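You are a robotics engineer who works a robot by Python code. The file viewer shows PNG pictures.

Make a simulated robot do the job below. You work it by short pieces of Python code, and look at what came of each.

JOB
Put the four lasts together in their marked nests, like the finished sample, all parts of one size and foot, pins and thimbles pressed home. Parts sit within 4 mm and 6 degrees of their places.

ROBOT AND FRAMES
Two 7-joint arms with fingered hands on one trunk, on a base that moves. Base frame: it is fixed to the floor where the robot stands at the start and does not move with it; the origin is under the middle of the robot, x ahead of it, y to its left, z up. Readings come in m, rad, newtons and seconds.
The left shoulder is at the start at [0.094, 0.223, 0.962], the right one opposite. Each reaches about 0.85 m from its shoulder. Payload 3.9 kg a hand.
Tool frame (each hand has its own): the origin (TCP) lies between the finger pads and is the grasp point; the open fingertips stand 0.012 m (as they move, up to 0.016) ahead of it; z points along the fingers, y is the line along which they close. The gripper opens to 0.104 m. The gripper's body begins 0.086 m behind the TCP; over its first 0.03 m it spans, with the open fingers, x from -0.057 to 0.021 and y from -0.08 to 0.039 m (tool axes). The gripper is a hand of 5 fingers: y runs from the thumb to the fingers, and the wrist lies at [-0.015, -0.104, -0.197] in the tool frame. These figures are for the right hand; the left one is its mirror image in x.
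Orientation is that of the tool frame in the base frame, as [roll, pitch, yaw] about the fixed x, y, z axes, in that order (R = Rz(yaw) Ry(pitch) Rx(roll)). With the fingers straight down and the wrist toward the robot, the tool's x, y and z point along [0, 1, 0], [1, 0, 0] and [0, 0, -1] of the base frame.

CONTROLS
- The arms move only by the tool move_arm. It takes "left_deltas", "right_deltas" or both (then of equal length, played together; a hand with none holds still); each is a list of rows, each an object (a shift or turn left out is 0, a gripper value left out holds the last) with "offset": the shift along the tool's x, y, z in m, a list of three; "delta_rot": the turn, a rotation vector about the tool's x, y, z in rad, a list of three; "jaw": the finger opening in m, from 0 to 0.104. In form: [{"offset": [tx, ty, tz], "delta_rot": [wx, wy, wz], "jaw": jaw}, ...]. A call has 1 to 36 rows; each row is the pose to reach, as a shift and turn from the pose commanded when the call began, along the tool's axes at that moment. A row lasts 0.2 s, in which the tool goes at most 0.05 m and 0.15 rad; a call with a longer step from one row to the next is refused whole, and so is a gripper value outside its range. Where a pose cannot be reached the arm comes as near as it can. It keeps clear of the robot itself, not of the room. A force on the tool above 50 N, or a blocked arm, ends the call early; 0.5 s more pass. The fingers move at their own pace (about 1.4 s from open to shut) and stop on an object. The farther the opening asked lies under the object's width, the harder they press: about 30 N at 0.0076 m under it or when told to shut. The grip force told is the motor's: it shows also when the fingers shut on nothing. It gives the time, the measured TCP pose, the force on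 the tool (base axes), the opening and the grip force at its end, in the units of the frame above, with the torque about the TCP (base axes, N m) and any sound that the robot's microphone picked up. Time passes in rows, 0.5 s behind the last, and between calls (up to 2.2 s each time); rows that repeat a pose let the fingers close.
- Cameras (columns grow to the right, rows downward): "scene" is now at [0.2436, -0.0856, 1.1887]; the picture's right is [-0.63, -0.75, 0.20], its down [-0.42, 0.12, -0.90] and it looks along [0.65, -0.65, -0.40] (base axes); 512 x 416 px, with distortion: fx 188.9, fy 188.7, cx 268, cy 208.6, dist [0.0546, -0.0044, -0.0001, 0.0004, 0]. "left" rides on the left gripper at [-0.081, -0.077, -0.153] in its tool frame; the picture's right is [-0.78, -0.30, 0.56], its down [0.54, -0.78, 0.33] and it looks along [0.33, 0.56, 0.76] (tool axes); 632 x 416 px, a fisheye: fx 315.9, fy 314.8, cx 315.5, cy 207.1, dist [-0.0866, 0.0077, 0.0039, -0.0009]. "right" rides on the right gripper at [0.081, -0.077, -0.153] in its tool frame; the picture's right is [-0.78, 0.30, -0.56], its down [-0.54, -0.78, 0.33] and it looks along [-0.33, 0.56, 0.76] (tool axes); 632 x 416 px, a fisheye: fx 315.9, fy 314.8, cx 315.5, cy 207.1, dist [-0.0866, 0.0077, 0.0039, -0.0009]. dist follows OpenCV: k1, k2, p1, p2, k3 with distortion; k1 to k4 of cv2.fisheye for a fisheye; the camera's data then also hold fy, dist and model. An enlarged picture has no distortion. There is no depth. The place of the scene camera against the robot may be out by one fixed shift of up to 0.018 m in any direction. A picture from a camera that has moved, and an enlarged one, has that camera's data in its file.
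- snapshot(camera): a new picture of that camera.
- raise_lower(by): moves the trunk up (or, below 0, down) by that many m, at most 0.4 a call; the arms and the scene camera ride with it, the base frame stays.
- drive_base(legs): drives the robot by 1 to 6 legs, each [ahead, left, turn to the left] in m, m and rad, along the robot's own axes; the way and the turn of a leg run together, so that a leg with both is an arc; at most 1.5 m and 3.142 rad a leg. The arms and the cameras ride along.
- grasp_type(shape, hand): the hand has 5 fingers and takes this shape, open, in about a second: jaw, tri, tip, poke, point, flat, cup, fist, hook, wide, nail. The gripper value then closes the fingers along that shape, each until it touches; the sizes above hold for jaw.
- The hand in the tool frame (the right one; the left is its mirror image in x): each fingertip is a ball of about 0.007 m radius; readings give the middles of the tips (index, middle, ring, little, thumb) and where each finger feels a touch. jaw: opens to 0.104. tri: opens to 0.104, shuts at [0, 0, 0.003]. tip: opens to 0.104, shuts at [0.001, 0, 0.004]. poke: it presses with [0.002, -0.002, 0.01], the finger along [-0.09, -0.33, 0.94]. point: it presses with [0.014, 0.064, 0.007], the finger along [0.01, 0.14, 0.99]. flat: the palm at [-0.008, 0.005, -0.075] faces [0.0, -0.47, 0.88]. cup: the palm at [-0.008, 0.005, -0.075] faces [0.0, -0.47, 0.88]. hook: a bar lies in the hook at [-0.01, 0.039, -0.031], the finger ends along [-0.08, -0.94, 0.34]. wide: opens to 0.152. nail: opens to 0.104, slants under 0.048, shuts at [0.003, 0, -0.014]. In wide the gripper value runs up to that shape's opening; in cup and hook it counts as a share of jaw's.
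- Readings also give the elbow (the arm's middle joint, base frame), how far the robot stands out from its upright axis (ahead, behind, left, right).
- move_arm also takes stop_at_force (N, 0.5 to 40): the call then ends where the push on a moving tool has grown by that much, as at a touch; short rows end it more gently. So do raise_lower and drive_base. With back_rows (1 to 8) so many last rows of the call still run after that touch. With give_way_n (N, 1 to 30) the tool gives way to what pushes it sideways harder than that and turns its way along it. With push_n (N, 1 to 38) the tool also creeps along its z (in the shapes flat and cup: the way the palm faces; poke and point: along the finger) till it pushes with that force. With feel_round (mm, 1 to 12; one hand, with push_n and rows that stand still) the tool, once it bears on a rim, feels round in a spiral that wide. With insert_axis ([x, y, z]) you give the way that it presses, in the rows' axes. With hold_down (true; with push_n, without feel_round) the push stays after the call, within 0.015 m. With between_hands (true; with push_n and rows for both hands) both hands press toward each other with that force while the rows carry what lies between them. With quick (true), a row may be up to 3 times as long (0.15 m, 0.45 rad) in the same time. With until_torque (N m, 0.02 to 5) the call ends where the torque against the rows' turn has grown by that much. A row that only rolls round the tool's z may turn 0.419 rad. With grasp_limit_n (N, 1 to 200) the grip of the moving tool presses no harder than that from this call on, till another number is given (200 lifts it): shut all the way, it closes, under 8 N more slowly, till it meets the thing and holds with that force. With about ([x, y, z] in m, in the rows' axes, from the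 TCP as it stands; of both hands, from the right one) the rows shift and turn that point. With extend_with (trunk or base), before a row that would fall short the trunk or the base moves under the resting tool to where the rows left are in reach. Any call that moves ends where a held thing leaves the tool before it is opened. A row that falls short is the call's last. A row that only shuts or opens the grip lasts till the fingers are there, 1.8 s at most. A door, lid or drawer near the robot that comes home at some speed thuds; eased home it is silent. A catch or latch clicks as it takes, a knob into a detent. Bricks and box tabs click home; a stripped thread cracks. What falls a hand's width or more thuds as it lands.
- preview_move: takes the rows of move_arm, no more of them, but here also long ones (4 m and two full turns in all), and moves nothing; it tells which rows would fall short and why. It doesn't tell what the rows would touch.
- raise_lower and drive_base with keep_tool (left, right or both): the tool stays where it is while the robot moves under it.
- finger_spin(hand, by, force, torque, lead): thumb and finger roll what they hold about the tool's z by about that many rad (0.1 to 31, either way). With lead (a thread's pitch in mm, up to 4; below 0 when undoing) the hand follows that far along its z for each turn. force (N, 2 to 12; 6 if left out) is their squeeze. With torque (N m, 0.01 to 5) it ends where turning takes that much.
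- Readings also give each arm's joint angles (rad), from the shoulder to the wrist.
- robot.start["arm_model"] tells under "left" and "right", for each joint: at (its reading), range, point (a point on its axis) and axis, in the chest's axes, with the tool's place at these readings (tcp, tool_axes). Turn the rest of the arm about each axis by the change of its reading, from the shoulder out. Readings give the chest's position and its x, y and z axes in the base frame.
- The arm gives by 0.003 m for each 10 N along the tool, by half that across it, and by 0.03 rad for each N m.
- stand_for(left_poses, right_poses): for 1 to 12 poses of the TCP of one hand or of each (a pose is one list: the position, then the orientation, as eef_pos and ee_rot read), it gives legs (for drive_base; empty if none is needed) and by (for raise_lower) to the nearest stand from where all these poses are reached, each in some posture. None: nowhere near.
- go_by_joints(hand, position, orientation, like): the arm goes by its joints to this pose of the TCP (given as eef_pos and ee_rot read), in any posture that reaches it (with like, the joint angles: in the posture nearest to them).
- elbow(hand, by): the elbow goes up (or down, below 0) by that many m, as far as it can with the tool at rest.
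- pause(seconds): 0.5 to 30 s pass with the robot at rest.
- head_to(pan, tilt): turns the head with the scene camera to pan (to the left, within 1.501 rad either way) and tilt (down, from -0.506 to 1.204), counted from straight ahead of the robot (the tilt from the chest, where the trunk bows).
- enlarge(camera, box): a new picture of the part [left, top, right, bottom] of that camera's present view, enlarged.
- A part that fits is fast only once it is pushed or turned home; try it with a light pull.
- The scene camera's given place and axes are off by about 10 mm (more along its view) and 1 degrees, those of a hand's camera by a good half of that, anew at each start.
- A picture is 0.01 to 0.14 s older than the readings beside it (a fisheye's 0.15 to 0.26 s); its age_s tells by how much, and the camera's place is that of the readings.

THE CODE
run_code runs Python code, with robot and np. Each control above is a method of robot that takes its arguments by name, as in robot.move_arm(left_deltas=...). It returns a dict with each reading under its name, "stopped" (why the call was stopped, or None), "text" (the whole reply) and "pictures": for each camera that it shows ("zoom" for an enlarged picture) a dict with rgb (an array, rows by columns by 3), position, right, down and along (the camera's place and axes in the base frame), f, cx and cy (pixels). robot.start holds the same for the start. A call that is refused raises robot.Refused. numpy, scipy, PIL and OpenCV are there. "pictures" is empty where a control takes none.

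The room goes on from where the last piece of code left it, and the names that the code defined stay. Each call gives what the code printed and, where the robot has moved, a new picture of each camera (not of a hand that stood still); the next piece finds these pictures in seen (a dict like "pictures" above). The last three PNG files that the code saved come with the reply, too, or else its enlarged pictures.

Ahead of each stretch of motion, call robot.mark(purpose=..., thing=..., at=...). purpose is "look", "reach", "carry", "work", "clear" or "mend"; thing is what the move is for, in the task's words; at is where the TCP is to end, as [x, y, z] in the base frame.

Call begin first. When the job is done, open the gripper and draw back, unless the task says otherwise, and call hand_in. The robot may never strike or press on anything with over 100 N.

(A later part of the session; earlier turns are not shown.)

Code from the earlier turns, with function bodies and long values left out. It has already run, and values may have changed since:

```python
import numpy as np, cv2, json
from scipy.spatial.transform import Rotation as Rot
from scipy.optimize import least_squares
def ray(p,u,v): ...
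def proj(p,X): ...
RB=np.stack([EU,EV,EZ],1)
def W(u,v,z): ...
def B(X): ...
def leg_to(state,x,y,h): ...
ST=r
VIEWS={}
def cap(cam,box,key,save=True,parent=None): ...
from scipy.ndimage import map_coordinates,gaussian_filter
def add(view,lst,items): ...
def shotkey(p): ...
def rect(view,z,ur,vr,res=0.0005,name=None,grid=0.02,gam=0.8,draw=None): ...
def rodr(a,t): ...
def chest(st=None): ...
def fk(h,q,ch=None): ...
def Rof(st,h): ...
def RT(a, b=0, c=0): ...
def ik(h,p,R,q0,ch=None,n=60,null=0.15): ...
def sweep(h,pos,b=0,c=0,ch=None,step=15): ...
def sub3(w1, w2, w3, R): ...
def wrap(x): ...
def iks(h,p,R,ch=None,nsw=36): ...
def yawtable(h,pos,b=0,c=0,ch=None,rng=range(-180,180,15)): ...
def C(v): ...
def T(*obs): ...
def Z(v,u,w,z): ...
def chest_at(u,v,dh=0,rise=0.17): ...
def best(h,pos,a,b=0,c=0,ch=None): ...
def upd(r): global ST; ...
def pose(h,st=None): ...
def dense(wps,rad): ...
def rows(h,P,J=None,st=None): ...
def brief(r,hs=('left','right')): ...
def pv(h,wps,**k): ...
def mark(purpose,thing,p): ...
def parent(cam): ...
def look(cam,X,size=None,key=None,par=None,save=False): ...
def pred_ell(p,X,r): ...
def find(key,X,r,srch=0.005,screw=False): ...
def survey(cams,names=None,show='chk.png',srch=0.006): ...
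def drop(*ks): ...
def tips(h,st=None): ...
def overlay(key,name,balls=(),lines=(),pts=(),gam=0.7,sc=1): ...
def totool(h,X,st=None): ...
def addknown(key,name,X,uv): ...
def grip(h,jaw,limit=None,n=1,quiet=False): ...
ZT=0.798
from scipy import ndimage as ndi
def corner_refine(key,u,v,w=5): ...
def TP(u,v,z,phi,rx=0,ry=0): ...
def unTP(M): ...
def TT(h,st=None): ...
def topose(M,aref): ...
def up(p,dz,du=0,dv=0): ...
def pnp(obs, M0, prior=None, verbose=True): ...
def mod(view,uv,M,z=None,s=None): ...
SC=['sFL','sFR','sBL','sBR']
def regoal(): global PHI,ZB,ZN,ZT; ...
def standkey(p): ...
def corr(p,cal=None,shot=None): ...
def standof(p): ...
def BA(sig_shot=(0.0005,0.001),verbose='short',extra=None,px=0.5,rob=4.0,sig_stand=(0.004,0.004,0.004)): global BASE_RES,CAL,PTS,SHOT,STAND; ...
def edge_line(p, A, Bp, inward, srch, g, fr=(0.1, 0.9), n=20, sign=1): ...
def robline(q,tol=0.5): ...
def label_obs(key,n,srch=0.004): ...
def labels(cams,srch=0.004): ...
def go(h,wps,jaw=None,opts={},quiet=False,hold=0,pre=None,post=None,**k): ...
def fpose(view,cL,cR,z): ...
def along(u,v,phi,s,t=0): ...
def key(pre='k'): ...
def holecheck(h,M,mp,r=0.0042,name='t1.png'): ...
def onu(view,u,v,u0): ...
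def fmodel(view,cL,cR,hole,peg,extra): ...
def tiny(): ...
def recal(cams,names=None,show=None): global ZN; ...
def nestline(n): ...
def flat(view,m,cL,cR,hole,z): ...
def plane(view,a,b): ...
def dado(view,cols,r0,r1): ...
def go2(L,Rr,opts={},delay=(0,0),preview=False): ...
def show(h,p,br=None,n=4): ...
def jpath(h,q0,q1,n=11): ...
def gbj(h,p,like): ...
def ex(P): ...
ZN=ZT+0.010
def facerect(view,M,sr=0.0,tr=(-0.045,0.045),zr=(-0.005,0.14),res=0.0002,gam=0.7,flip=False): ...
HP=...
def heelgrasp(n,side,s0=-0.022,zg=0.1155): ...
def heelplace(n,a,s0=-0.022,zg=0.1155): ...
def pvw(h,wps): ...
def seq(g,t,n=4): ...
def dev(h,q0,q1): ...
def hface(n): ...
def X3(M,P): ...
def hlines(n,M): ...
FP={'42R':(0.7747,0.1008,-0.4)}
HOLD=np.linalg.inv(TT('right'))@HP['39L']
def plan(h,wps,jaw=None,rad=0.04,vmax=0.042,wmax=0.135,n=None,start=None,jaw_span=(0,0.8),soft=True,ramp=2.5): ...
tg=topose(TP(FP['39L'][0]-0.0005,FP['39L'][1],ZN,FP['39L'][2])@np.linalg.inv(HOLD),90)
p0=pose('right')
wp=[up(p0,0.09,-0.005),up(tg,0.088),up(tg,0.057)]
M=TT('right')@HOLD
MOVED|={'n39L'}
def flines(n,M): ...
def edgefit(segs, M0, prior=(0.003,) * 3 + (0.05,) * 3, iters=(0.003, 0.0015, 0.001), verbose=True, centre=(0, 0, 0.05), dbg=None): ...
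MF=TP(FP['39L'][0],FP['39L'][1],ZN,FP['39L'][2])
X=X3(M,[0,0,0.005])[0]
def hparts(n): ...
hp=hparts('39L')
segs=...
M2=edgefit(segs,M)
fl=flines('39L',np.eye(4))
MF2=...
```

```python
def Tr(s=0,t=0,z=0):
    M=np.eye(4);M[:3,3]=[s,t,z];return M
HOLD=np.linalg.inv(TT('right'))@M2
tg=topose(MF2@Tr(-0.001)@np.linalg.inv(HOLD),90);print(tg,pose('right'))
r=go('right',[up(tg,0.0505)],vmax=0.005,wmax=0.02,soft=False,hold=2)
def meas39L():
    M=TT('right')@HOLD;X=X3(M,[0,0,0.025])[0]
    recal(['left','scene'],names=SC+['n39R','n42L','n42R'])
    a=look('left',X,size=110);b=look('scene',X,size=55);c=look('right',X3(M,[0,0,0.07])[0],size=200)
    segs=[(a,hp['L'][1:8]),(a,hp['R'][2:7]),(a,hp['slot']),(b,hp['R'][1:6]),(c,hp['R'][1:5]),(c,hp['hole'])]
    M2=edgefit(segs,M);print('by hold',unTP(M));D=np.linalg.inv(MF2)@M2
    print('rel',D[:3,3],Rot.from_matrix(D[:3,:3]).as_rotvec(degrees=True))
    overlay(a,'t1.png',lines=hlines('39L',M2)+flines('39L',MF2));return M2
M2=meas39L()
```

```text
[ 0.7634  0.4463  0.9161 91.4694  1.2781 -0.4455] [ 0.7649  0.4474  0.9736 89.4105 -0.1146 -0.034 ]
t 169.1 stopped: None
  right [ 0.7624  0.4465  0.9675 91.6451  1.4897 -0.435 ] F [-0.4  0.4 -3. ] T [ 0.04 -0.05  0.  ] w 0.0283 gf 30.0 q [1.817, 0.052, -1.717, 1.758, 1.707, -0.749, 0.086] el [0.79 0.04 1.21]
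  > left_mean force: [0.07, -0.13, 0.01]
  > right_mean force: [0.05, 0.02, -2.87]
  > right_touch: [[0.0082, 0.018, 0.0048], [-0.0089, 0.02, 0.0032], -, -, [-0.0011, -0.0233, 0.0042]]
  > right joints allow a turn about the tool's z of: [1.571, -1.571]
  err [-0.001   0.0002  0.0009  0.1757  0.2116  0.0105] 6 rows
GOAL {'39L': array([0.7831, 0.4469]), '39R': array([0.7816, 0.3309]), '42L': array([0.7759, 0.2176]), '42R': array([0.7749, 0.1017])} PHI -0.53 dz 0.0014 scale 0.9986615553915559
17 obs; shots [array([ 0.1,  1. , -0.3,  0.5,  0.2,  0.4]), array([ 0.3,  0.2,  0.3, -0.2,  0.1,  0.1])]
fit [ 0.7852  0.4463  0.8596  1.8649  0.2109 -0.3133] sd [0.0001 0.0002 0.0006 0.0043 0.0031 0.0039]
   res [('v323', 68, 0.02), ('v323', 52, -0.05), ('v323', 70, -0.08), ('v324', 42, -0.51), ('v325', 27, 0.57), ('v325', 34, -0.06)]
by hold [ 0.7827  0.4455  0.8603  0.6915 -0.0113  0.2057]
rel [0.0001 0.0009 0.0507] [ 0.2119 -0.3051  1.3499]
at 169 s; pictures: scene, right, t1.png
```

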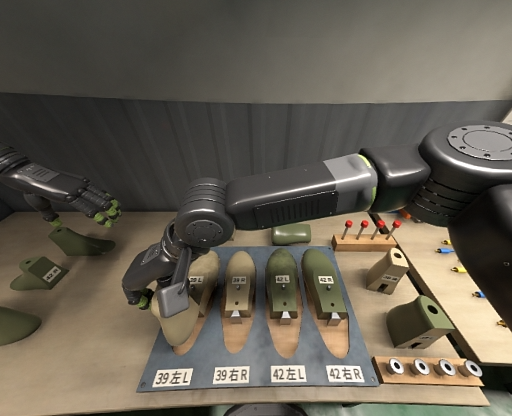

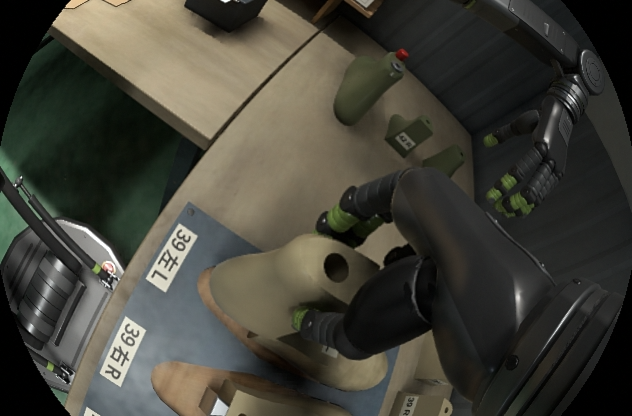

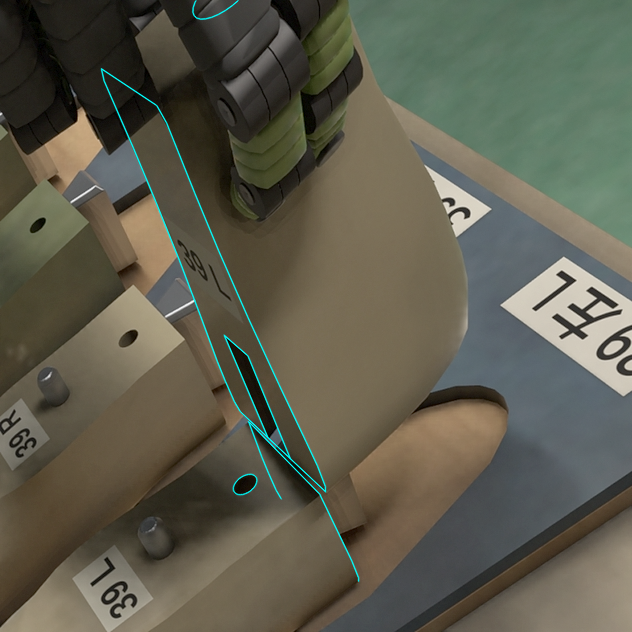

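```python
HOLD=np.linalg.inv(TT('right'))@M2
F=unTP(MF2@Tr(-0.0012));tg=topose(TP(F[0],F[1]+0.0002,F[2],F[3]+0.5)@np.linalg.inv(HOLD),90);print(tg-pose('right'))
mark('work','heel 39L onto its dovetail',tg)
r=go('right',[up(tg,0.0495),up(tg,-0.003)],vmax=0.004,wmax=0.02,rad=0.0005,soft=False,opts={'stop_at_force':5})
print(unTP(TT('right')@HOLD))
M=TT('right')@HOLD;a=look('left',X3(M,[0,0,0.035])[0],size=130);overlay(a,'t1.png',lines=hlines('39L',M)+flines('39L',MF2))
```

```text
[-0.0007  0.     -0.0505 -0.856   0.3124  0.2122]
t 172.8 stopped: stopped in row 16 (right hand): the force on the tool changed by as much as was asked; the commanded pose now lies on the row's line, as far along as the tool got
  right [ 0.763   0.4462  0.9192 90.7856  1.6043 -0.4923] F [ 0.8  2.1 -0.5] T [ 0.11 -0.05 -0.03] w 0.0283 gf 29.9 q [1.754, 0.037, -1.805, 1.759, 1.593, -0.667, 0.14] el [0.8  0.04 1.19]
  > right_touch: [[0.0076, 0.0189, 0.0047], [-0.0085, 0.0197, 0.0034], -, -, [0.0002, -0.0227, 0.0039]]
  > right joints allow a turn about the tool's z of: [1.92, -1.571]
  > stopped in row 16 (right hand): the force on the tool changed by as much as was asked; the commanded pose now lies on the row's line, as far along as the tool got
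  err [ 0.0013 -0.0003  0.0052 -0.0035 -0.1979 -0.2695] 16 rows
[ 0.7855  0.4458  0.8113  1.0037  0.2686 -0.1989]
at 173 s; pictures: scene, right, t1.png
```

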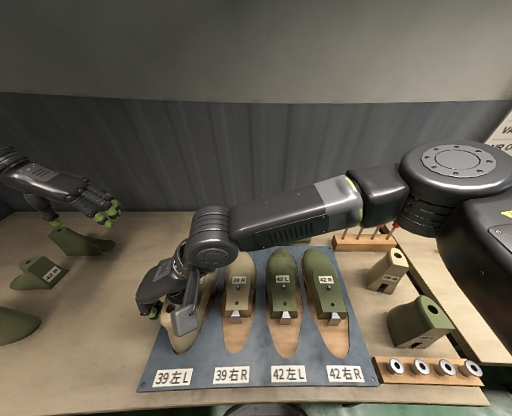

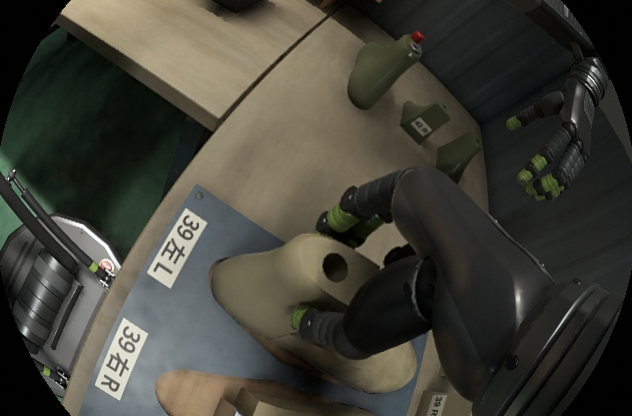

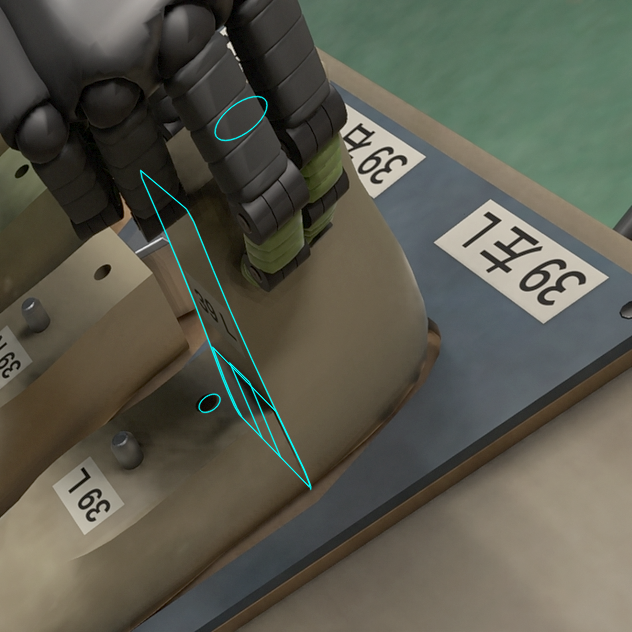

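```python
hq=hparts('42R');L,R=hq['L'],hq['R']
M0=np.eye(4);M0[:3,:3]=RB@np.array([[1,0,0],[0,0,-1],[0,1,0]],float);M0[:3,3]=W(1.072,0.255,ZT+0.034)
ob=[('a67',(541,365),L[-2]),('a67',(298,174),L[0]),('a68',(211,360),L[0]),('a68',(340,514),R[0]),('a68',(216,132),L[-2]),('a66',(180,132),L[0]),('a66',(443,163),L[-2]),('a72',(286,453),L[-2]),('a68',(259,416),[0,0.0085,0]),('a68',(291,455),[0,-0.0071,0])]
ML=pnp(ob,M0,verbose=False)
ML=edgefit([('a67',L[1:9]),('a68',L[1:9]),('a66',L[1:9]),('a69',hq['slot']),('a68',np.array([L[0],[0,0.0085,0]])),('a68',np.array([R[0],[0,-0.0071,0]]))],ML,verbose=False)
print(B(ML[:3,3]),RB.T@ML[:3,:3],ZT)
print('face corners',B(X3(ML,[R[0],R[1],R[2],R[-2],L[1],L[-2]])))
for uv in[(124,360),(180,420),(250,445),(310,455),(350,463),(385,480),(410,500),(430,511)]:
    o,d=ray(C('a67'),*uv);Mi=np.linalg.inv(ML);o=X3(Mi,o)[0];d=Mi[:3,:3]@d;print('back',o+d*(0.001-o[1])/d[1],d.round(2))
overlay('a67','t1.png',lines=hlines('42R',ML));overlay('a68','t2.png',lines=hlines('42R',ML));overlay('a69','t3.png',lines=hlines('42R',ML))
```

```text
[1.0741 0.2394 0.8367] [[ 0.9766 -0.2068 -0.0586]
 [-0.0667 -0.0324 -0.9972]
 [ 0.2044  0.9778 -0.0454]] 0.7993993439469884
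face corners [[1.0808 0.2405 0.805 ]
 [1.081  0.2366 0.8028]
 [1.0804 0.2266 0.8024]
 [1.0707 0.1104 0.811 ]
 [1.0671 0.2344 0.8688]
 [1.0623 0.1091 0.8509]]
back [-0.0736  0.001   0.0101] [-0.17 -0.92  0.34]
back [-0.0781  0.001   0.0376] [-0.17 -0.9   0.41]
back [-0.073   0.001   0.0635] [-0.16 -0.87  0.47]
back [-0.0657  0.001   0.0848] [-0.13 -0.85  0.51]
back [-0.061   0.001   0.0999] [-0.12 -0.83  0.54]
back [-0.059   0.001   0.1156] [-0.11 -0.81  0.57]
back [-0.0595  0.001   0.1287] [-0.11 -0.8   0.59]
back [-0.0587  0.001   0.1384] [-0.11 -0.79  0.61]
at 173 s; pictures: t1.png, t2.png, t3.png
```

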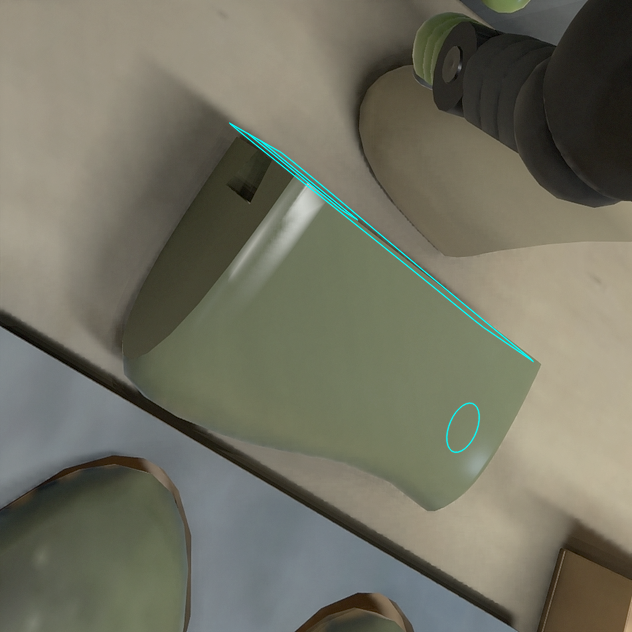

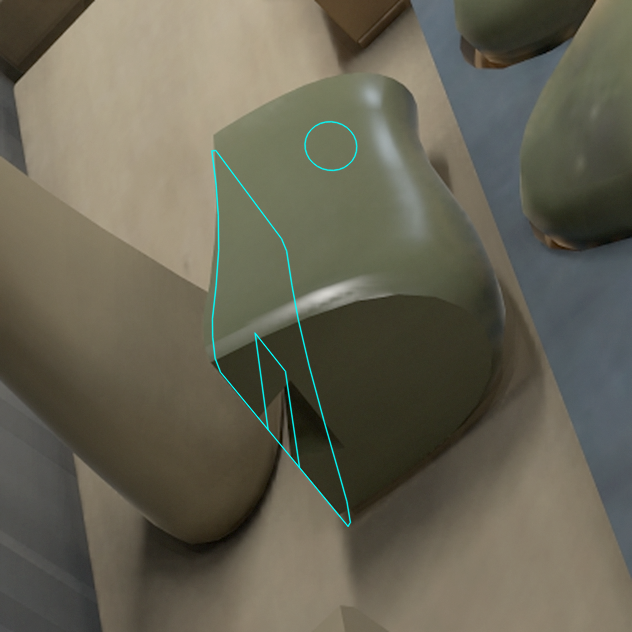

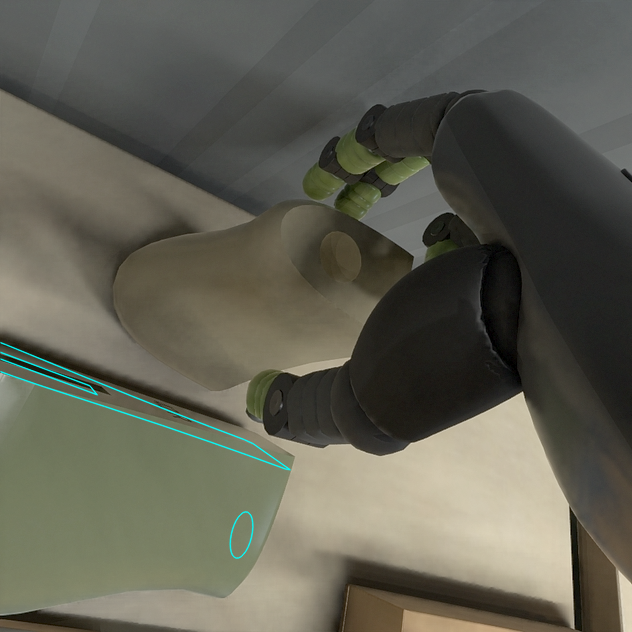

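```python
def arc(b0,tot=88,n=6,u=1.04):
    piv=np.array([0.24,ZT]);rel=np.array([-0.108,0.024]);out=[]
    for k in range(n+1):
        t=np.radians(tot*k/n);c,s=np.cos(t),np.sin(t);p=piv+[rel[0]*c+rel[1]*s,-rel[0]*s+rel[1]*c];out.append((u,p[0],p[1],-3,b0-tot*k/n,0))
    return out
for b0 in(25,35,45):
    A=arc(b0);print(b0,np.round(A[-1],3),end=' ');pvw('right',[up(pose('right'),0.07),(0.9,0.3,0.99,45,10),up(A[0],0.08)]+A)
    for p in(A[0],A[-1]):show('right',p,-1,2)
```

```text
25 [  1.04    0.26    0.908  -3.    -63.      0.   ] right hand would fall short: row 10 (row 10: joint 2 at its end (1 is at the shoulder); short by 0.009 m and 0.087 rad; the last pose is in reach with the trunk moved by -0.05 m; with extend_with the robot looks for a place from which the rows are in reach)
    [ 1.22  0.71 -1.46  1.51  0.92 -0.7   1.18] 1.11 [ 0.71 -0.16  1.05]
    [ 1.01  0.66 -1.12  1.51  0.86 -0.84  1.01] 1.06 [ 0.69 -0.15  1.  ]
35 [  1.04    0.26    0.908  -3.    -53.      0.   ] every row is in reach
    [ 1.1   0.74 -1.32  1.48  1.06 -0.57  1.05] 1.14 [ 0.69 -0.17  1.03]
    [ 0.9   0.67 -0.99  1.48  1.   -0.72  0.89] 1.07 [ 0.67 -0.15  0.98]
    [ 1.4  -0.36 -1.6   0.64  0.38 -1.75  0.69] 0.04 [0.76 0.17 1.08]
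    [ 1.44 -0.36 -1.71  0.64  0.51 -1.74  0.73] 0.04 [0.77 0.17 1.09]
45 [  1.04    0.26    0.908  -3.    -43.      0.   ] every row is in reach
    [ 1.08  0.77 -1.35  1.42  1.35 -0.38  0.86] 1.17 [ 0.68 -0.17  1.03]
    [ 0.87  0.7  -1.01  1.42  1.25 -0.55  0.75] 1.11 [ 0.66 -0.16  0.98]
    [ 1.46 -0.23 -1.61  0.85  0.54 -1.74  0.83] 0.17 [0.78 0.13 1.1 ]
    [ 1.51 -0.24 -1.72  0.85  0.67 -1.7   0.88] 0.17 [0.78 0.14 1.11]
at 173 s; pictures: scene
```

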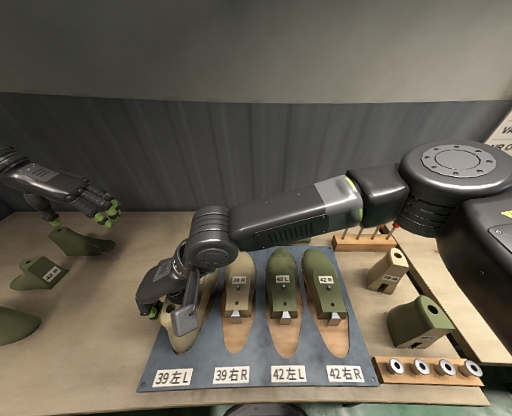

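```python
g=heelgrasp('39R',-270,s0=-0.023,zg=0.108);print(g)
p0=pose('right')
wp=[up(p0,0.075),(0.87,0.22,1.0,5),up(g,0.085),g]
t=heelplace('39R',90)
ok=pvw('right',[wp[0],(0.82,0.33,1.0,45),wp[1],(0.87,0.08,1.0,-50),wp[2],g,up(g,0.09),(0.89,0.05,1.0,-50),(0.88,0.18,1.0,10),up(t,0.08),t])
if ok:
    mark('clear','heel 39L',wp[0])
    r=grip('right',0.062,quiet=True)
    mark('reach','heel 39R',g)
    r=go('right',wp[:3]+[up(g,0.05)],rad=0.04,vmax=0.04,wmax=0.14)
    X=W(0.756,0.445,0.9435);ks=[look(c,X,size=70) for c in('left','scene')];print('39L top hole',T(*[(k,*find(k,X,0.008,0.006)[:2]) for k in ks]))
    cap('right',[200,120,440,416],'a79',save=False);overlay('a79','t1.png',lines=hlines('39R',HP['39R']),gam=0.6)
    look('left',W(0.78,0.445,0.87),size=140,key='a80',save=True)
```

```text
[   0.8677   -0.0623    0.9074 -104.6       0.        0.    ]
right hand would fall short: row 5, 6, 7, 8 (row 5: joint 6, 7 at its end (1 is at the shoulder); short by 0.019 m and 0.698 rad; another posture of the arm reaches the last pose; with extend_with the robot looks for a place from which the rows are in reach)
at 173 s; pictures: scene
```

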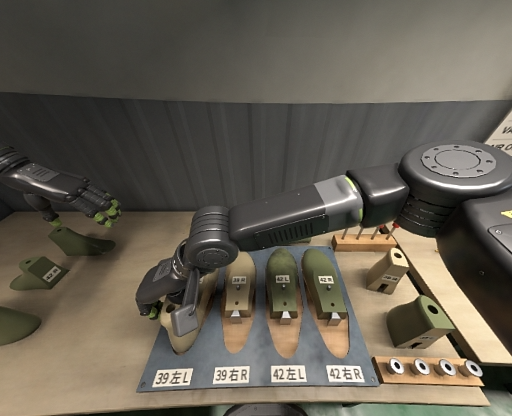

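```python
def mg(h,p,br,ch=None):
    o=[x for x in iks(h,W(*p[:3]),RT(*p[3:6]),ch,72) if np.sign(x[0][5])==br and x[0][1]<1.57 and x[2][2]>0.95]
    if h=='right' and br<0 and p[3]<-45:o=[x for x in o if x[0][6]>0]
    if not o:return '  --  '
    x=max(o,key=lambda x:min(x[1],2.513-x[0][3]));return '%.2f@%.2f'%(min(x[1],2.513-x[0][3]),x[2][2])
for rise,u0 in((0.17,0.447),(0.27,0.447),(0.17,0.39),(0.27,0.39)):
    ch=chest_at(u0,0.266,-0.8,rise) if rise<0.2 else (chest_at(u0,0.266,-0.8,0.2)[0]+[0,0,0.07],chest_at(u0,0.266,-0.8,0.2)[1])
    for b in(-20,-10,0,10,20):
        row=[]
        for n in('39R','42L'):
            g=heelgrasp(n,-270,-0.023,0.108);g[4]=b;t=heelplace(n,90,-0.023,0.108);t[4]=b
            row+=[mg('right',p,-1,ch) for p in(g,up(g,0.06),up(t,0.07),t)]+['|']
        print(rise,u0,b,' '.join(row))
```

```text
0.17 0.447 -20 0.21@1.23 0.18@1.28 0.24@1.34 0.25@1.27 | 0.20@1.24 0.17@1.29 0.03@1.28 0.04@1.21 |
0.17 0.447 -10 0.26@1.24 0.20@1.28 0.34@1.32 0.34@1.26 | 0.22@1.23 0.19@1.29 0.15@1.27 0.15@1.21 |
0.17 0.447 0 0.19@1.21 0.25@1.28 0.45@1.30 0.45@1.24 | 0.09@1.20 0.09@1.30 0.27@1.26 0.27@1.19 |
0.17 0.447 10 0.04@1.16 0.08@1.23 0.56@1.27 0.57@1.21 |   --     --   0.39@1.23 0.40@1.17 |
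0.17 0.447 20   --     --   0.68@1.19 0.69@1.16 |   --     --   0.51@1.21 0.52@1.15 |
0.27 0.447 -20 0.31@1.27 0.24@1.31 0.31@1.33 0.40@1.24 | 0.27@1.26 0.23@1.31 0.11@1.27 0.21@1.18 |
0.27 0.447 -10 0.36@1.27 0.31@1.31 0.40@1.32 0.48@1.23 | 0.21@1.24 0.21@1.31 0.22@1.27 0.30@1.19 |
0.27 0.447 0 0.21@1.22 0.20@1.28 0.51@1.30 0.59@1.22 | 0.12@1.20 0.09@1.27 0.33@1.25 0.42@1.18 |
0.27 0.447 10 0.13@0.97 0.09@1.23 0.63@1.27 0.71@1.19 | 0.06@1.18 0.03@1.23 0.46@1.23 0.55@1.16 |
0.27 0.447 20 0.14@0.95 0.14@0.96 0.76@1.22 0.76@1.13 | 0.03@0.95   --   0.60@1.21 0.68@1.14 |
0.17 0.39 -20 0.20@1.22 0.17@1.27 0.41@1.30 0.42@1.24 | 0.20@1.25 0.18@1.29 0.23@1.26 0.23@1.19 |
0.17 0.39 -10 0.26@1.23 0.23@1.27 0.53@1.29 0.53@1.22 | 0.24@1.24 0.22@1.29 0.35@1.24 0.35@1.18 |
0.17 0.39 0 0.32@1.23 0.24@1.27 0.65@1.27 0.65@1.20 | 0.20@1.23 0.24@1.28 0.48@1.23 0.48@1.17 |
0.17 0.39 10 0.16@1.20 0.21@1.25 0.77@1.18 0.77@1.12 | 0.09@1.19 0.14@1.24 0.61@1.21 0.61@1.15 |
0.17 0.39 20 0.07@1.14 0.06@1.20 0.74@1.16 0.74@1.11 | 0.02@1.14 0.03@1.19 0.74@1.12 0.75@1.12 |
0.27 0.39 -20 0.30@1.25 0.26@1.29 0.48@1.30 0.57@1.21 | 0.30@1.28 0.24@1.32 0.30@1.25 0.39@1.17 |
0.27 0.39 -10 0.36@1.26 0.30@1.30 0.59@1.29 0.67@1.21 | 0.31@1.26 0.28@1.31 0.42@1.24 0.50@1.17 |
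0.27 0.39 0 0.33@1.24 0.34@1.30 0.72@1.25 0.77@1.15 | 0.20@1.23 0.21@1.28 0.54@1.23 0.62@1.16 |
0.27 0.39 10 0.19@1.19 0.19@1.25 0.76@1.20 0.74@1.15 | 0.13@1.19 0.11@1.24 0.68@1.21 0.76@1.14 |
0.27 0.39 20 0.22@0.96 0.18@0.98 0.72@1.20 0.69@1.14 | 0.08@1.14 0.06@1.21 0.83@1.19 0.92@1.16 |
at 173 s; pictures: none, as the robot has not moved
```

```python
for b in(-8,-14):
  g=heelgrasp('39R',-270,s0=-0.023,zg=0.108);g[4]=b;t=heelplace('39R',90,-0.023,0.108);t[4]=b
  for mid in([(0.85,0.22,0.99,15),(0.87,0.05,0.98,-50,b)],[(0.82,0.2,0.99,40),(0.82,0.0,0.98,-10,b)],[(0.84,0.2,0.99,40),(0.87,-0.06,0.98,-20,b)]):
    print(b,mid,end=' ');pvw('right',[up(p0,0.065)]+mid+[up(g,0.06),g,up(g,0.07)]+mid[::-1]+[up(t,0.08),t])
```

```text
-8 [(0.85, 0.22, 0.99, 15), (0.87, 0.05, 0.98, -50, -8)] right hand would fall short: row 4, 5, 6, 7 (row 4: joint 6, 7 at its end (1 is at the shoulder); short by 0.018 m and 0.82 rad; another posture of the arm reaches the last pose; with extend_with the robot looks for a place from which the rows are in reach)
-8 [(0.82, 0.2, 0.99, 40), (0.82, 0.0, 0.98, -10, -8)] right hand would fall short: row 4, 5, 6, 7 (row 4: joint 6, 7 at its end (1 is at the shoulder); short by 0.015 m and 0.82 rad; another posture of the arm reaches the last pose; with extend_with the robot looks for a place from which the rows are in reach)
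-8 [(0.84, 0.2, 0.99, 40), (0.87, -0.06, 0.98, -20, -8)] right hand would fall short: row 4, 5, 6, 7 (row 4: joint 6, 7 at its end (1 is at the shoulder); short by 0.003 m and 0.89 rad; another posture of the arm reaches the last pose; with extend_with the robot looks for a place from which the rows are in reach)
-14 [(0.85, 0.22, 0.99, 15), (0.87, 0.05, 0.98, -50, -14)] right hand would fall short: row 4, 5, 6, 7 (row 4: joint 6, 7 at its end (1 is at the shoulder); short by 0.021 m and 0.942 rad; another posture of the arm reaches the last pose; with extend_with the robot looks for a place from which the rows are in reach)
-14 [(0.82, 0.2, 0.99, 40), (0.82, 0.0, 0.98, -10, -14)] right hand would fall short: row 4, 5, 6, 7 (row 4: joint 6, 7 at its end (1 is at the shoulder); short by 0.017 m and 0.925 rad; another posture of the arm reaches the last pose; with extend_with the robot looks for a place from which the rows are in reach)
-14 [(0.84, 0.2, 0.99, 40), (0.87, -0.06, 0.98, -20, -14)] right hand would fall short: row 4, 5, 6, 7 (row 4: joint 6, 7 at its end (1 is at the shoulder); short by 0.003 m and 1.012 rad; another posture of the arm reaches the last pose; with extend_with the robot looks for a place from which the rows are in reach)
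at 173 s; pictures: scene
```

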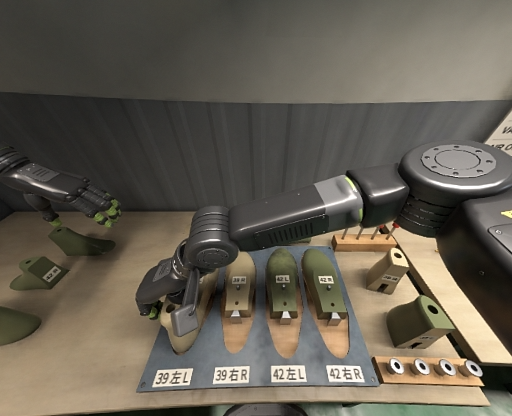

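```python
def rows(h,P,J=None,st=None):
    st=st or ST;R0=Rof(st,h);p0=np.array(st[h+'_eef_pos']);out=[];prev=np.zeros(3)
    for i,p in enumerate(P):
        w=Rot.from_matrix(R0.T@RT(*p[3:6])).as_rotvec();n=np.linalg.norm(w)
        if n>1e-6:w=min([w,w*(1-2*np.pi/n)],key=lambda x:np.linalg.norm(x-prev))
        prev=w;r={'offset':[float(x) for x in R0.T@(W(*p[:3])-p0)],'delta_rot':[float(x) for x in w]}
        if J is not None and J[i] is not None:r['jaw']=J[i]
        out.append(r)
    return out
for b in(0,-8):
  g=heelgrasp('39R',-270,s0=-0.023,zg=0.108);g[4]=b;t=heelplace('39R',90,-0.023,0.108);t[4]=b
  for mid in([(0.85,0.22,0.99,15),(0.87,0.05,0.98,-50,b)],[(0.84,0.2,0.99,40),(0.87,-0.06,0.98,-20,b)]):
    print(b,mid,end=' ');pvw('right',[up(p0,0.065)]+mid+[up(g,0.06),g,up(g,0.07)]+mid[::-1]+[up(t,0.08),t])
```

```text
0 [(0.85, 0.22, 0.99, 15), (0.87, 0.05, 0.98, -50, 0)] every row is in reach
0 [(0.84, 0.2, 0.99, 40), (0.87, -0.06, 0.98, -20, 0)] every row is in reach
-8 [(0.85, 0.22, 0.99, 15), (0.87, 0.05, 0.98, -50, -8)] every row is in reach
-8 [(0.84, 0.2, 0.99, 40), (0.87, -0.06, 0.98, -20, -8)] every row is in reach
at 173 s; pictures: scene
```

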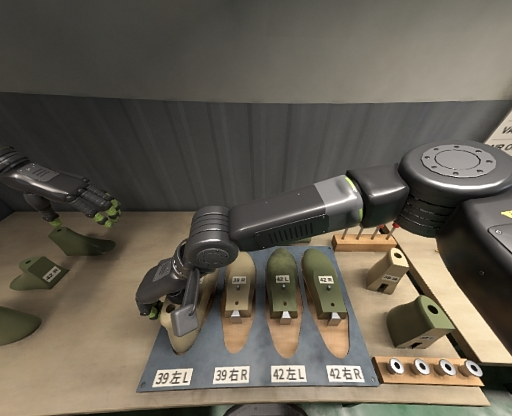

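```python
g=heelgrasp('39R',-270,s0=-0.023,zg=0.108);g[4]=-4
p0=pose('right')
wp=[up(p0,0.07),(0.85,0.22,0.99,15),(0.87,0.04,0.985,-55,-4),up(g,0.07),up(g,0.045)]
mark('clear','heel 39L',wp[0])
r=grip('right',0.064,quiet=True)
mark('reach','heel 39R',g)
r=go('right',wp,rad=0.04,vmax=0.04,wmax=0.14)
X=W(0.756,0.445,0.9435);ks=[look(c,X,size=70) for c in('left','scene')];es=[find(k,X,0.008,0.006) for k in ks]
if None not in es:print('39L top hole',T(*[(k,*e[:2]) for k,e in zip(ks,es)]))
cap('right',[200,120,440,416],'a79',save=False);overlay('a79','t1.png',lines=hlines('39R',HP['39R']),gam=0.6)
look('left',W(0.78,0.445,0.87),size=140,key='a80',save=True)
```

```text
t 180.7 stopped: None
  right [   0.8673   -0.0619    0.953  -104.7076   -4.2972    0.1485] F [-0.7 -0.2  0.3] T [-0.01  0.01  0.04] w 0.0652 gf 0.0 q [2.056, 0.75, -2.164, 1.801, 1.625, -1.847, 2.709] el [ 0.7  -0.18  1.24]
  > right joints allow a turn about the tool's z of: [0.524, -5.411]
  err [-0.0004  0.0004  0.0006 -0.1076 -0.2972  0.1485] 30 rows
39L top hole (array([0.7562, 0.4448, 0.9443]), array([0.6, 0.6]))
at 181 s; pictures: scene, right, t1.png, a80.png
```

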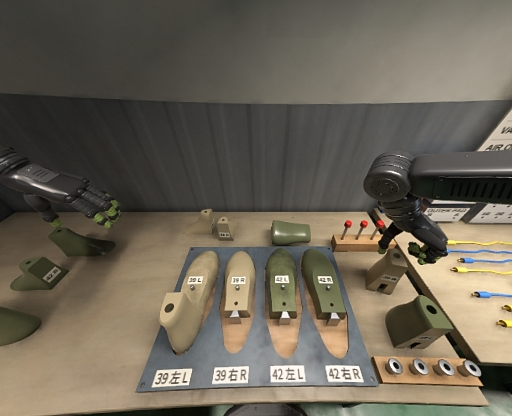

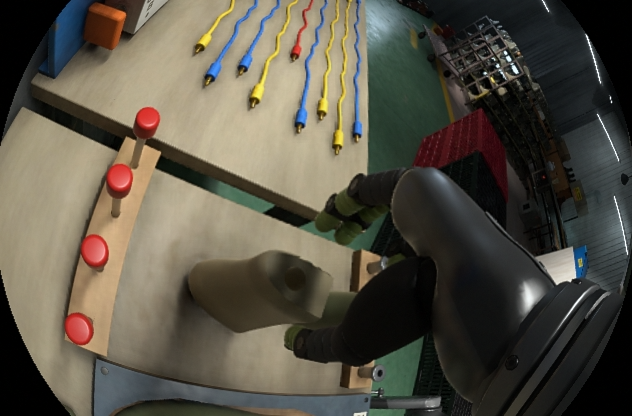

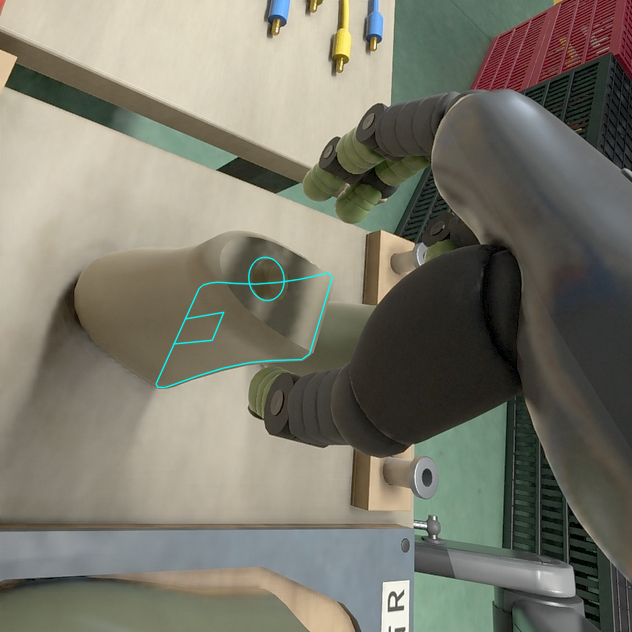

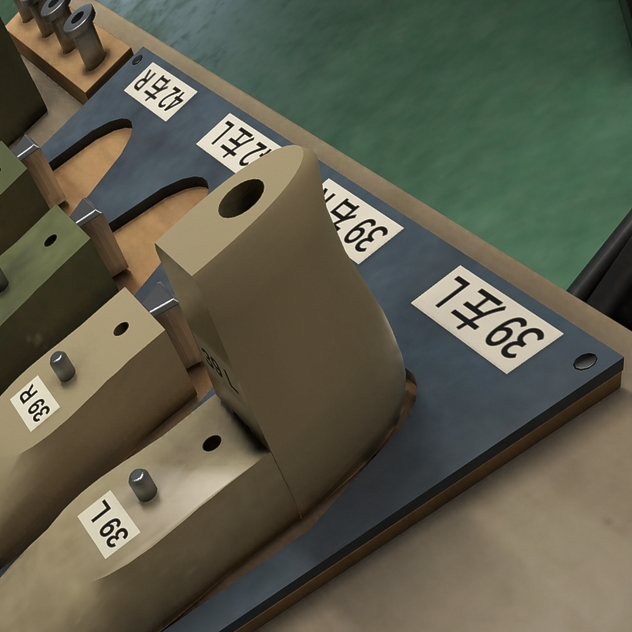

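```python
recal(['left','scene','right'],names=SC+['n39R','n42L','n42R','b39R','b39L','h42L','h39R'])
def meas_fore(n,guess):
    M=TP(guess[0],guess[1],ZN,guess[2]);X=X3(M,[0.015,0,0.035])[0];a=look('left',X,size=70);b=look('scene',X,size=50)
    hq=hparts(n);fl=flines(n,np.eye(4));top=np.array([hq['L'][4],hq['R'][4]]);side=lambda k,sg:np.array([hq[k][4],hq[k][4]+[0.014,0,0]])
    M=edgefit([(a,fl[1]),(b,fl[1]),(a,top),(b,top),(a,hq['L'][1:5]),(b,side('L',1)),(b,side('R',-1))],M,prior=(0.003,0.003,0.001,0.002,0.002,0.03),centre=(0,0,0.046))
    overlay(b,'f%s.png'%n,lines=flines(n,M));return M
MF={n:meas_fore(n,gs) for n,gs in(('39R',(0.7815,0.331,-0.5)),('42L',(0.7767,0.2167,0)),('42R',(0.7747,0.1008,-0.4)))}
look('scene',W(1.04,0.18,0.83),size=60,key='a81');look('left',W(1.04,0.2,0.83),size=75,key='a82')
MOVED|={'h39R'}
r=go('right',[g],vmax=0.015,soft=False,quiet=True)
r=grip('right',0.0)
HOLD=np.linalg.inv(TT('right'))@HP['39R']
mark('carry','heel 39R',heelplace('39R',90))
r=go('right',[up(pose('right'),0.008)],vmax=0.003,soft=False)
cap('right',[200,120,440,416],'a83',save=False);overlay('a83','t1.png',lines=hlines('39R',TT('right')@HOLD),gam=0.6)
```

```text
GOAL {'39L': array([0.783 , 0.4469]), '39R': array([0.7815, 0.331 ]), '42L': array([0.7758, 0.2176]), '42R': array([0.7747, 0.1018])} PHI -0.55 dz 0.0015 scale 0.9985709862983982
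25 obs; shots [array([ 0.2,  1.1, -0.4,  0.4,  0.5,  0.3]), array([ 0.1,  0.2,  0.2, -0.2, -0.2,  0.2]), array([ 0.5, -0.3,  0.5,  0.2, -0.4, -0.3])]
fit [ 0.7813  0.3316  0.8092 -0.3181  0.0134  0.0124] sd [0.0001 0.0001 0.0002 0.002  0.002  0.0044]
   res [('v355', 17, -0.03), ('v356', 17, -0.11), ('v355', 34, -0.03), ('v356', 34, 0.03), ('v355', 27, -0.03), ('v356', 9, 0.15), ('v356', 9, -0.52)]
fit [ 0.7763  0.217   0.8093  0.1025 -0.006  -0.0088] sd [0.0001 0.0002 0.0002 0.002  0.002  0.0041]
   res [('v357', 17, 0.06), ('v358', 17, -0.12), ('v357', 36, -0.04), ('v358', 36, 0.03), ('v357', 26, -0.05), ('v358', 9, 0.56), ('v358', 9, -0.1)]
fit [ 0.7732  0.1014  0.8091 -0.8486 -0.0311 -0.0053] sd [0.0001 0.0002 0.0002 0.0023 0.002  0.0042]
   res [('v359', 17, 0.01), ('v360', 17, -0.1), ('v359', 36, 0.0), ('v360', 36, 0.02), ('v359', 21, 0.03), ('v360', 9, 0.16), ('v360', 9, -0.47)]
t 184.2 stopped: None
  right [   0.8681   -0.0641    0.9061 -104.593    -3.5523   -0.3777] F [0.2 1.6 0.8] T [ 0.02 -0.03  0.02] w 0.0302 gf 29.9 q [1.962, 0.738, -2.185, 1.792, 1.555, -1.778, 2.751] el [ 0.71 -0.17  1.22]
  > left_mean force: [0.09, -0.16, -0.08]
  > right_mean force: [-0.01, -0.06, 0.25]
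  > right_touch: [[0.008, 0.0177, 0.0037], [-0.0093, 0.0198, 0.0042], -, -, [0.0002, -0.0231, 0.0041]]
  > right joints allow a turn about the tool's z of: [0.524, -5.411]
  tips [[0.008, 0.0224, 0.0038], [-0.0096, 0.0238, 0.0037], [-0.025, -0.0071, -0.0605], [-0.0364, -0.007, -0.0667], [-0.0003, -0.0274, 0.0029]]
t 185.7 stopped: None
  right [   0.8684   -0.0634    0.9155 -104.7076   -3.6669   -0.3777] F [ 0.2 -0.4 -1.8] T [-0.02  0.01 -0.03] w 0.0304 gf 29.9 q [1.977, 0.742, -2.176, 1.798, 1.567, -1.796, 2.747] el [ 0.71 -0.17  1.23]
  > right_touch: [[0.0079, 0.0183, 0.0049], [-0.0093, 0.0199, 0.0051], -, -, [0.0004, -0.0223, 0.0039]]
  > right joints allow a turn about the tool's z of: [0.524, -5.411]
  err [ 0.0003  0.0007  0.0014 -0.1146 -0.1146  0.    ] 5 rows
at 186 s; pictures: scene, right, f42L.png, f42R.png, t1.png
```

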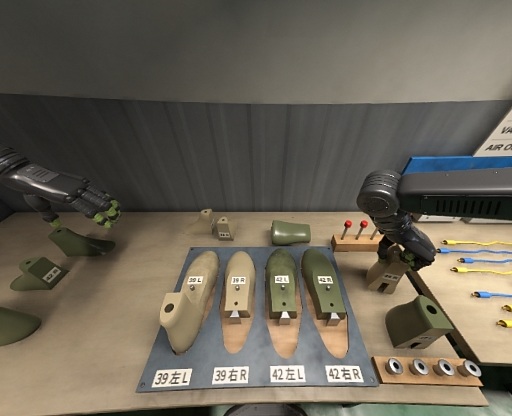

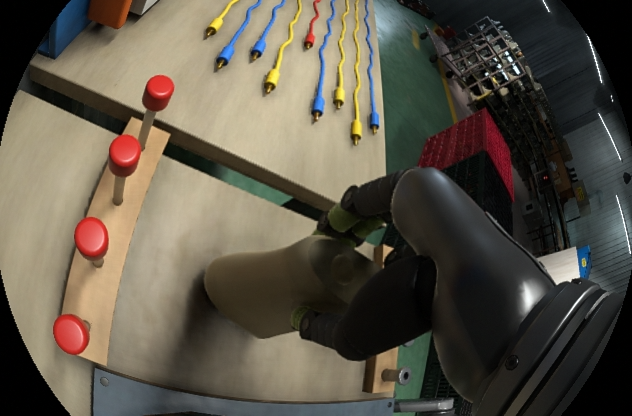

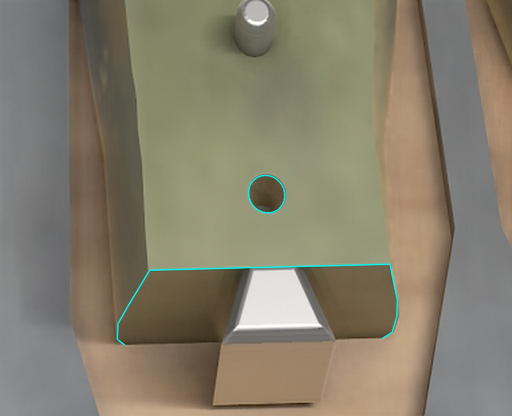

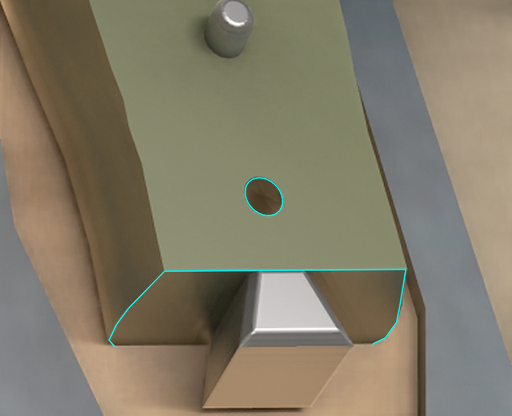

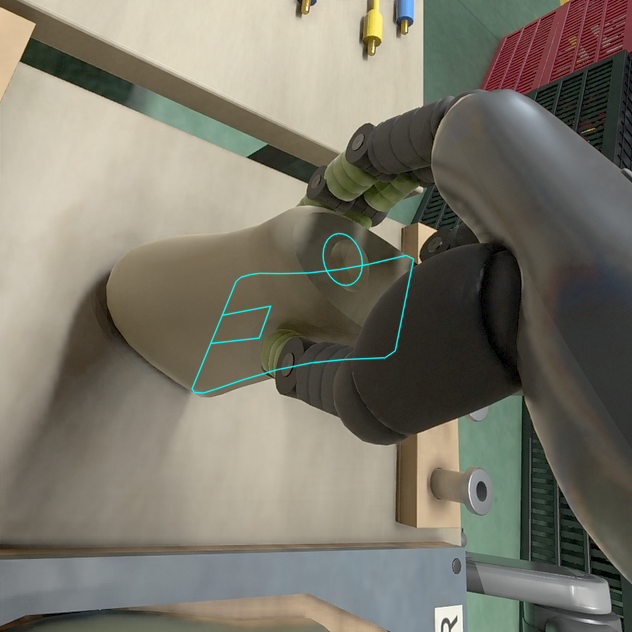

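```python
tg=topose(MF['39R']@Tr(-0.001)@np.linalg.inv(HOLD),90);print(tg)
p0=pose('right');q=up(p0,0.078);q[3]+=22
wp=[q,(0.87,0.05,0.998,-45,-4),(0.85,0.2,0.998,15,-4),up(tg,0.078),up(tg,0.06)]
P,_=plan('right',wp,rad=0.03,vmax=0.026,wmax=0.14,ramp=5);print(len(P))
if pvw('right',list(P[2::3])+[P[-1]]):
    r=go('right',wp,rad=0.03,vmax=0.026,wmax=0.14,ramp=5,hold=36-len(P) if len(P)>34 else 2)
    def meas_heel(n,Lz=(1,8),sc='R'):
        hp=hparts(n);M=TT('right')@HOLD;X=X3(M,[0,0,0.035])[0]
        recal(['left','scene'],names=SC+['b39R','b39L'])
        a=look('left',X,size=95);b=look('scene',X,size=60);c=look('right',X3(M,[0,0,0.07])[0],size=200)
        segs=[(a,hp['L'][Lz[0]:Lz[1]]),(a,hp['R'][2:7]),(a,hp['slot']),(c,hp['R'][1:5]),(c,hp['hole'])]+[(b,hp[s][1:6]) for s in sc]
        M2=edgefit(segs,M,iters=(0.005,0.0025,0.0012,0.001));print('by hold',unTP(M));D=np.linalg.inv(MF[n])@M2
        print('rel',D[:3,3],Rot.from_matrix(D[:3,:3]).as_rotvec(degrees=True))
        for k,nm in((a,'t1.png'),(b,'t2.png'),(c,'t3.png')):overlay(k,nm,lines=hlines(n,M2)+flines(n,MF[n]))
        return M2
    M2=meas_heel('39R')
```

```text
[ 0.7564  0.3333  0.9161 89.6881 -3.5399 -0.3912]
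30
every row is in reach
t 192.2 stopped: None
  right [ 0.7555  0.3336  0.9765 89.8116 -3.7815 -0.2631] F [ 0.8 -0.  -3.3] T [0.03 0.04 0.  ] w 0.0304 gf 30.8 q [1.958, 0.38, -1.831, 2.124, 1.593, -0.661, 0.176] el [ 0.76 -0.07  1.25]
  > left_mean force: [0.2, 0.04, 0.27]
  > right_mean force: [0.45, -0.03, -3.26]
  > right_touch: [[0.0078, 0.0178, 0.0046], [-0.0088, 0.0192, 0.0034], -, -, [-0.0006, -0.023, 0.0034]]
  > right joints allow a turn about the tool's z of: [2.618, -3.316]
  err [-0.0009  0.0003  0.0004  0.1236 -0.2416  0.1281] 32 rows
GOAL {'39L': array([0.783 , 0.4469]), '39R': array([0.7816, 0.331 ]), '42L': array([0.7758, 0.2176]), '42R': array([0.7747, 0.1018])} PHI -0.55 dz 0.0015 scale 0.9984985892753707
14 obs; shots [array([ 0.2,  0.9, -0.3,  0.4,  0.1, -0. ]), array([ 0.2,  0.2,  0.2, -0.1, -0. ,  0. ])]
fit [ 0.782   0.332   0.87   -0.6152 -0.229  -1.3438] sd [0.0001 0.0002 0.0005 0.0043 0.0032 0.0039]
   res [('v375', 63, -0.0), ('v375', 51, 0.02), ('v375', 70, -0.01), ('v377', 28, 0.13), ('v377', 34, -0.14), ('v376', 44, -0.62)]
by hold [ 0.7798  0.3317  0.8697 -0.2025 -0.1143 -0.2292]
rel [0.0007 0.0003 0.0608] [-0.2459 -1.3556 -0.2996]
at 192 s; pictures: scene, right, t1.png, t2.png, t3.png
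```

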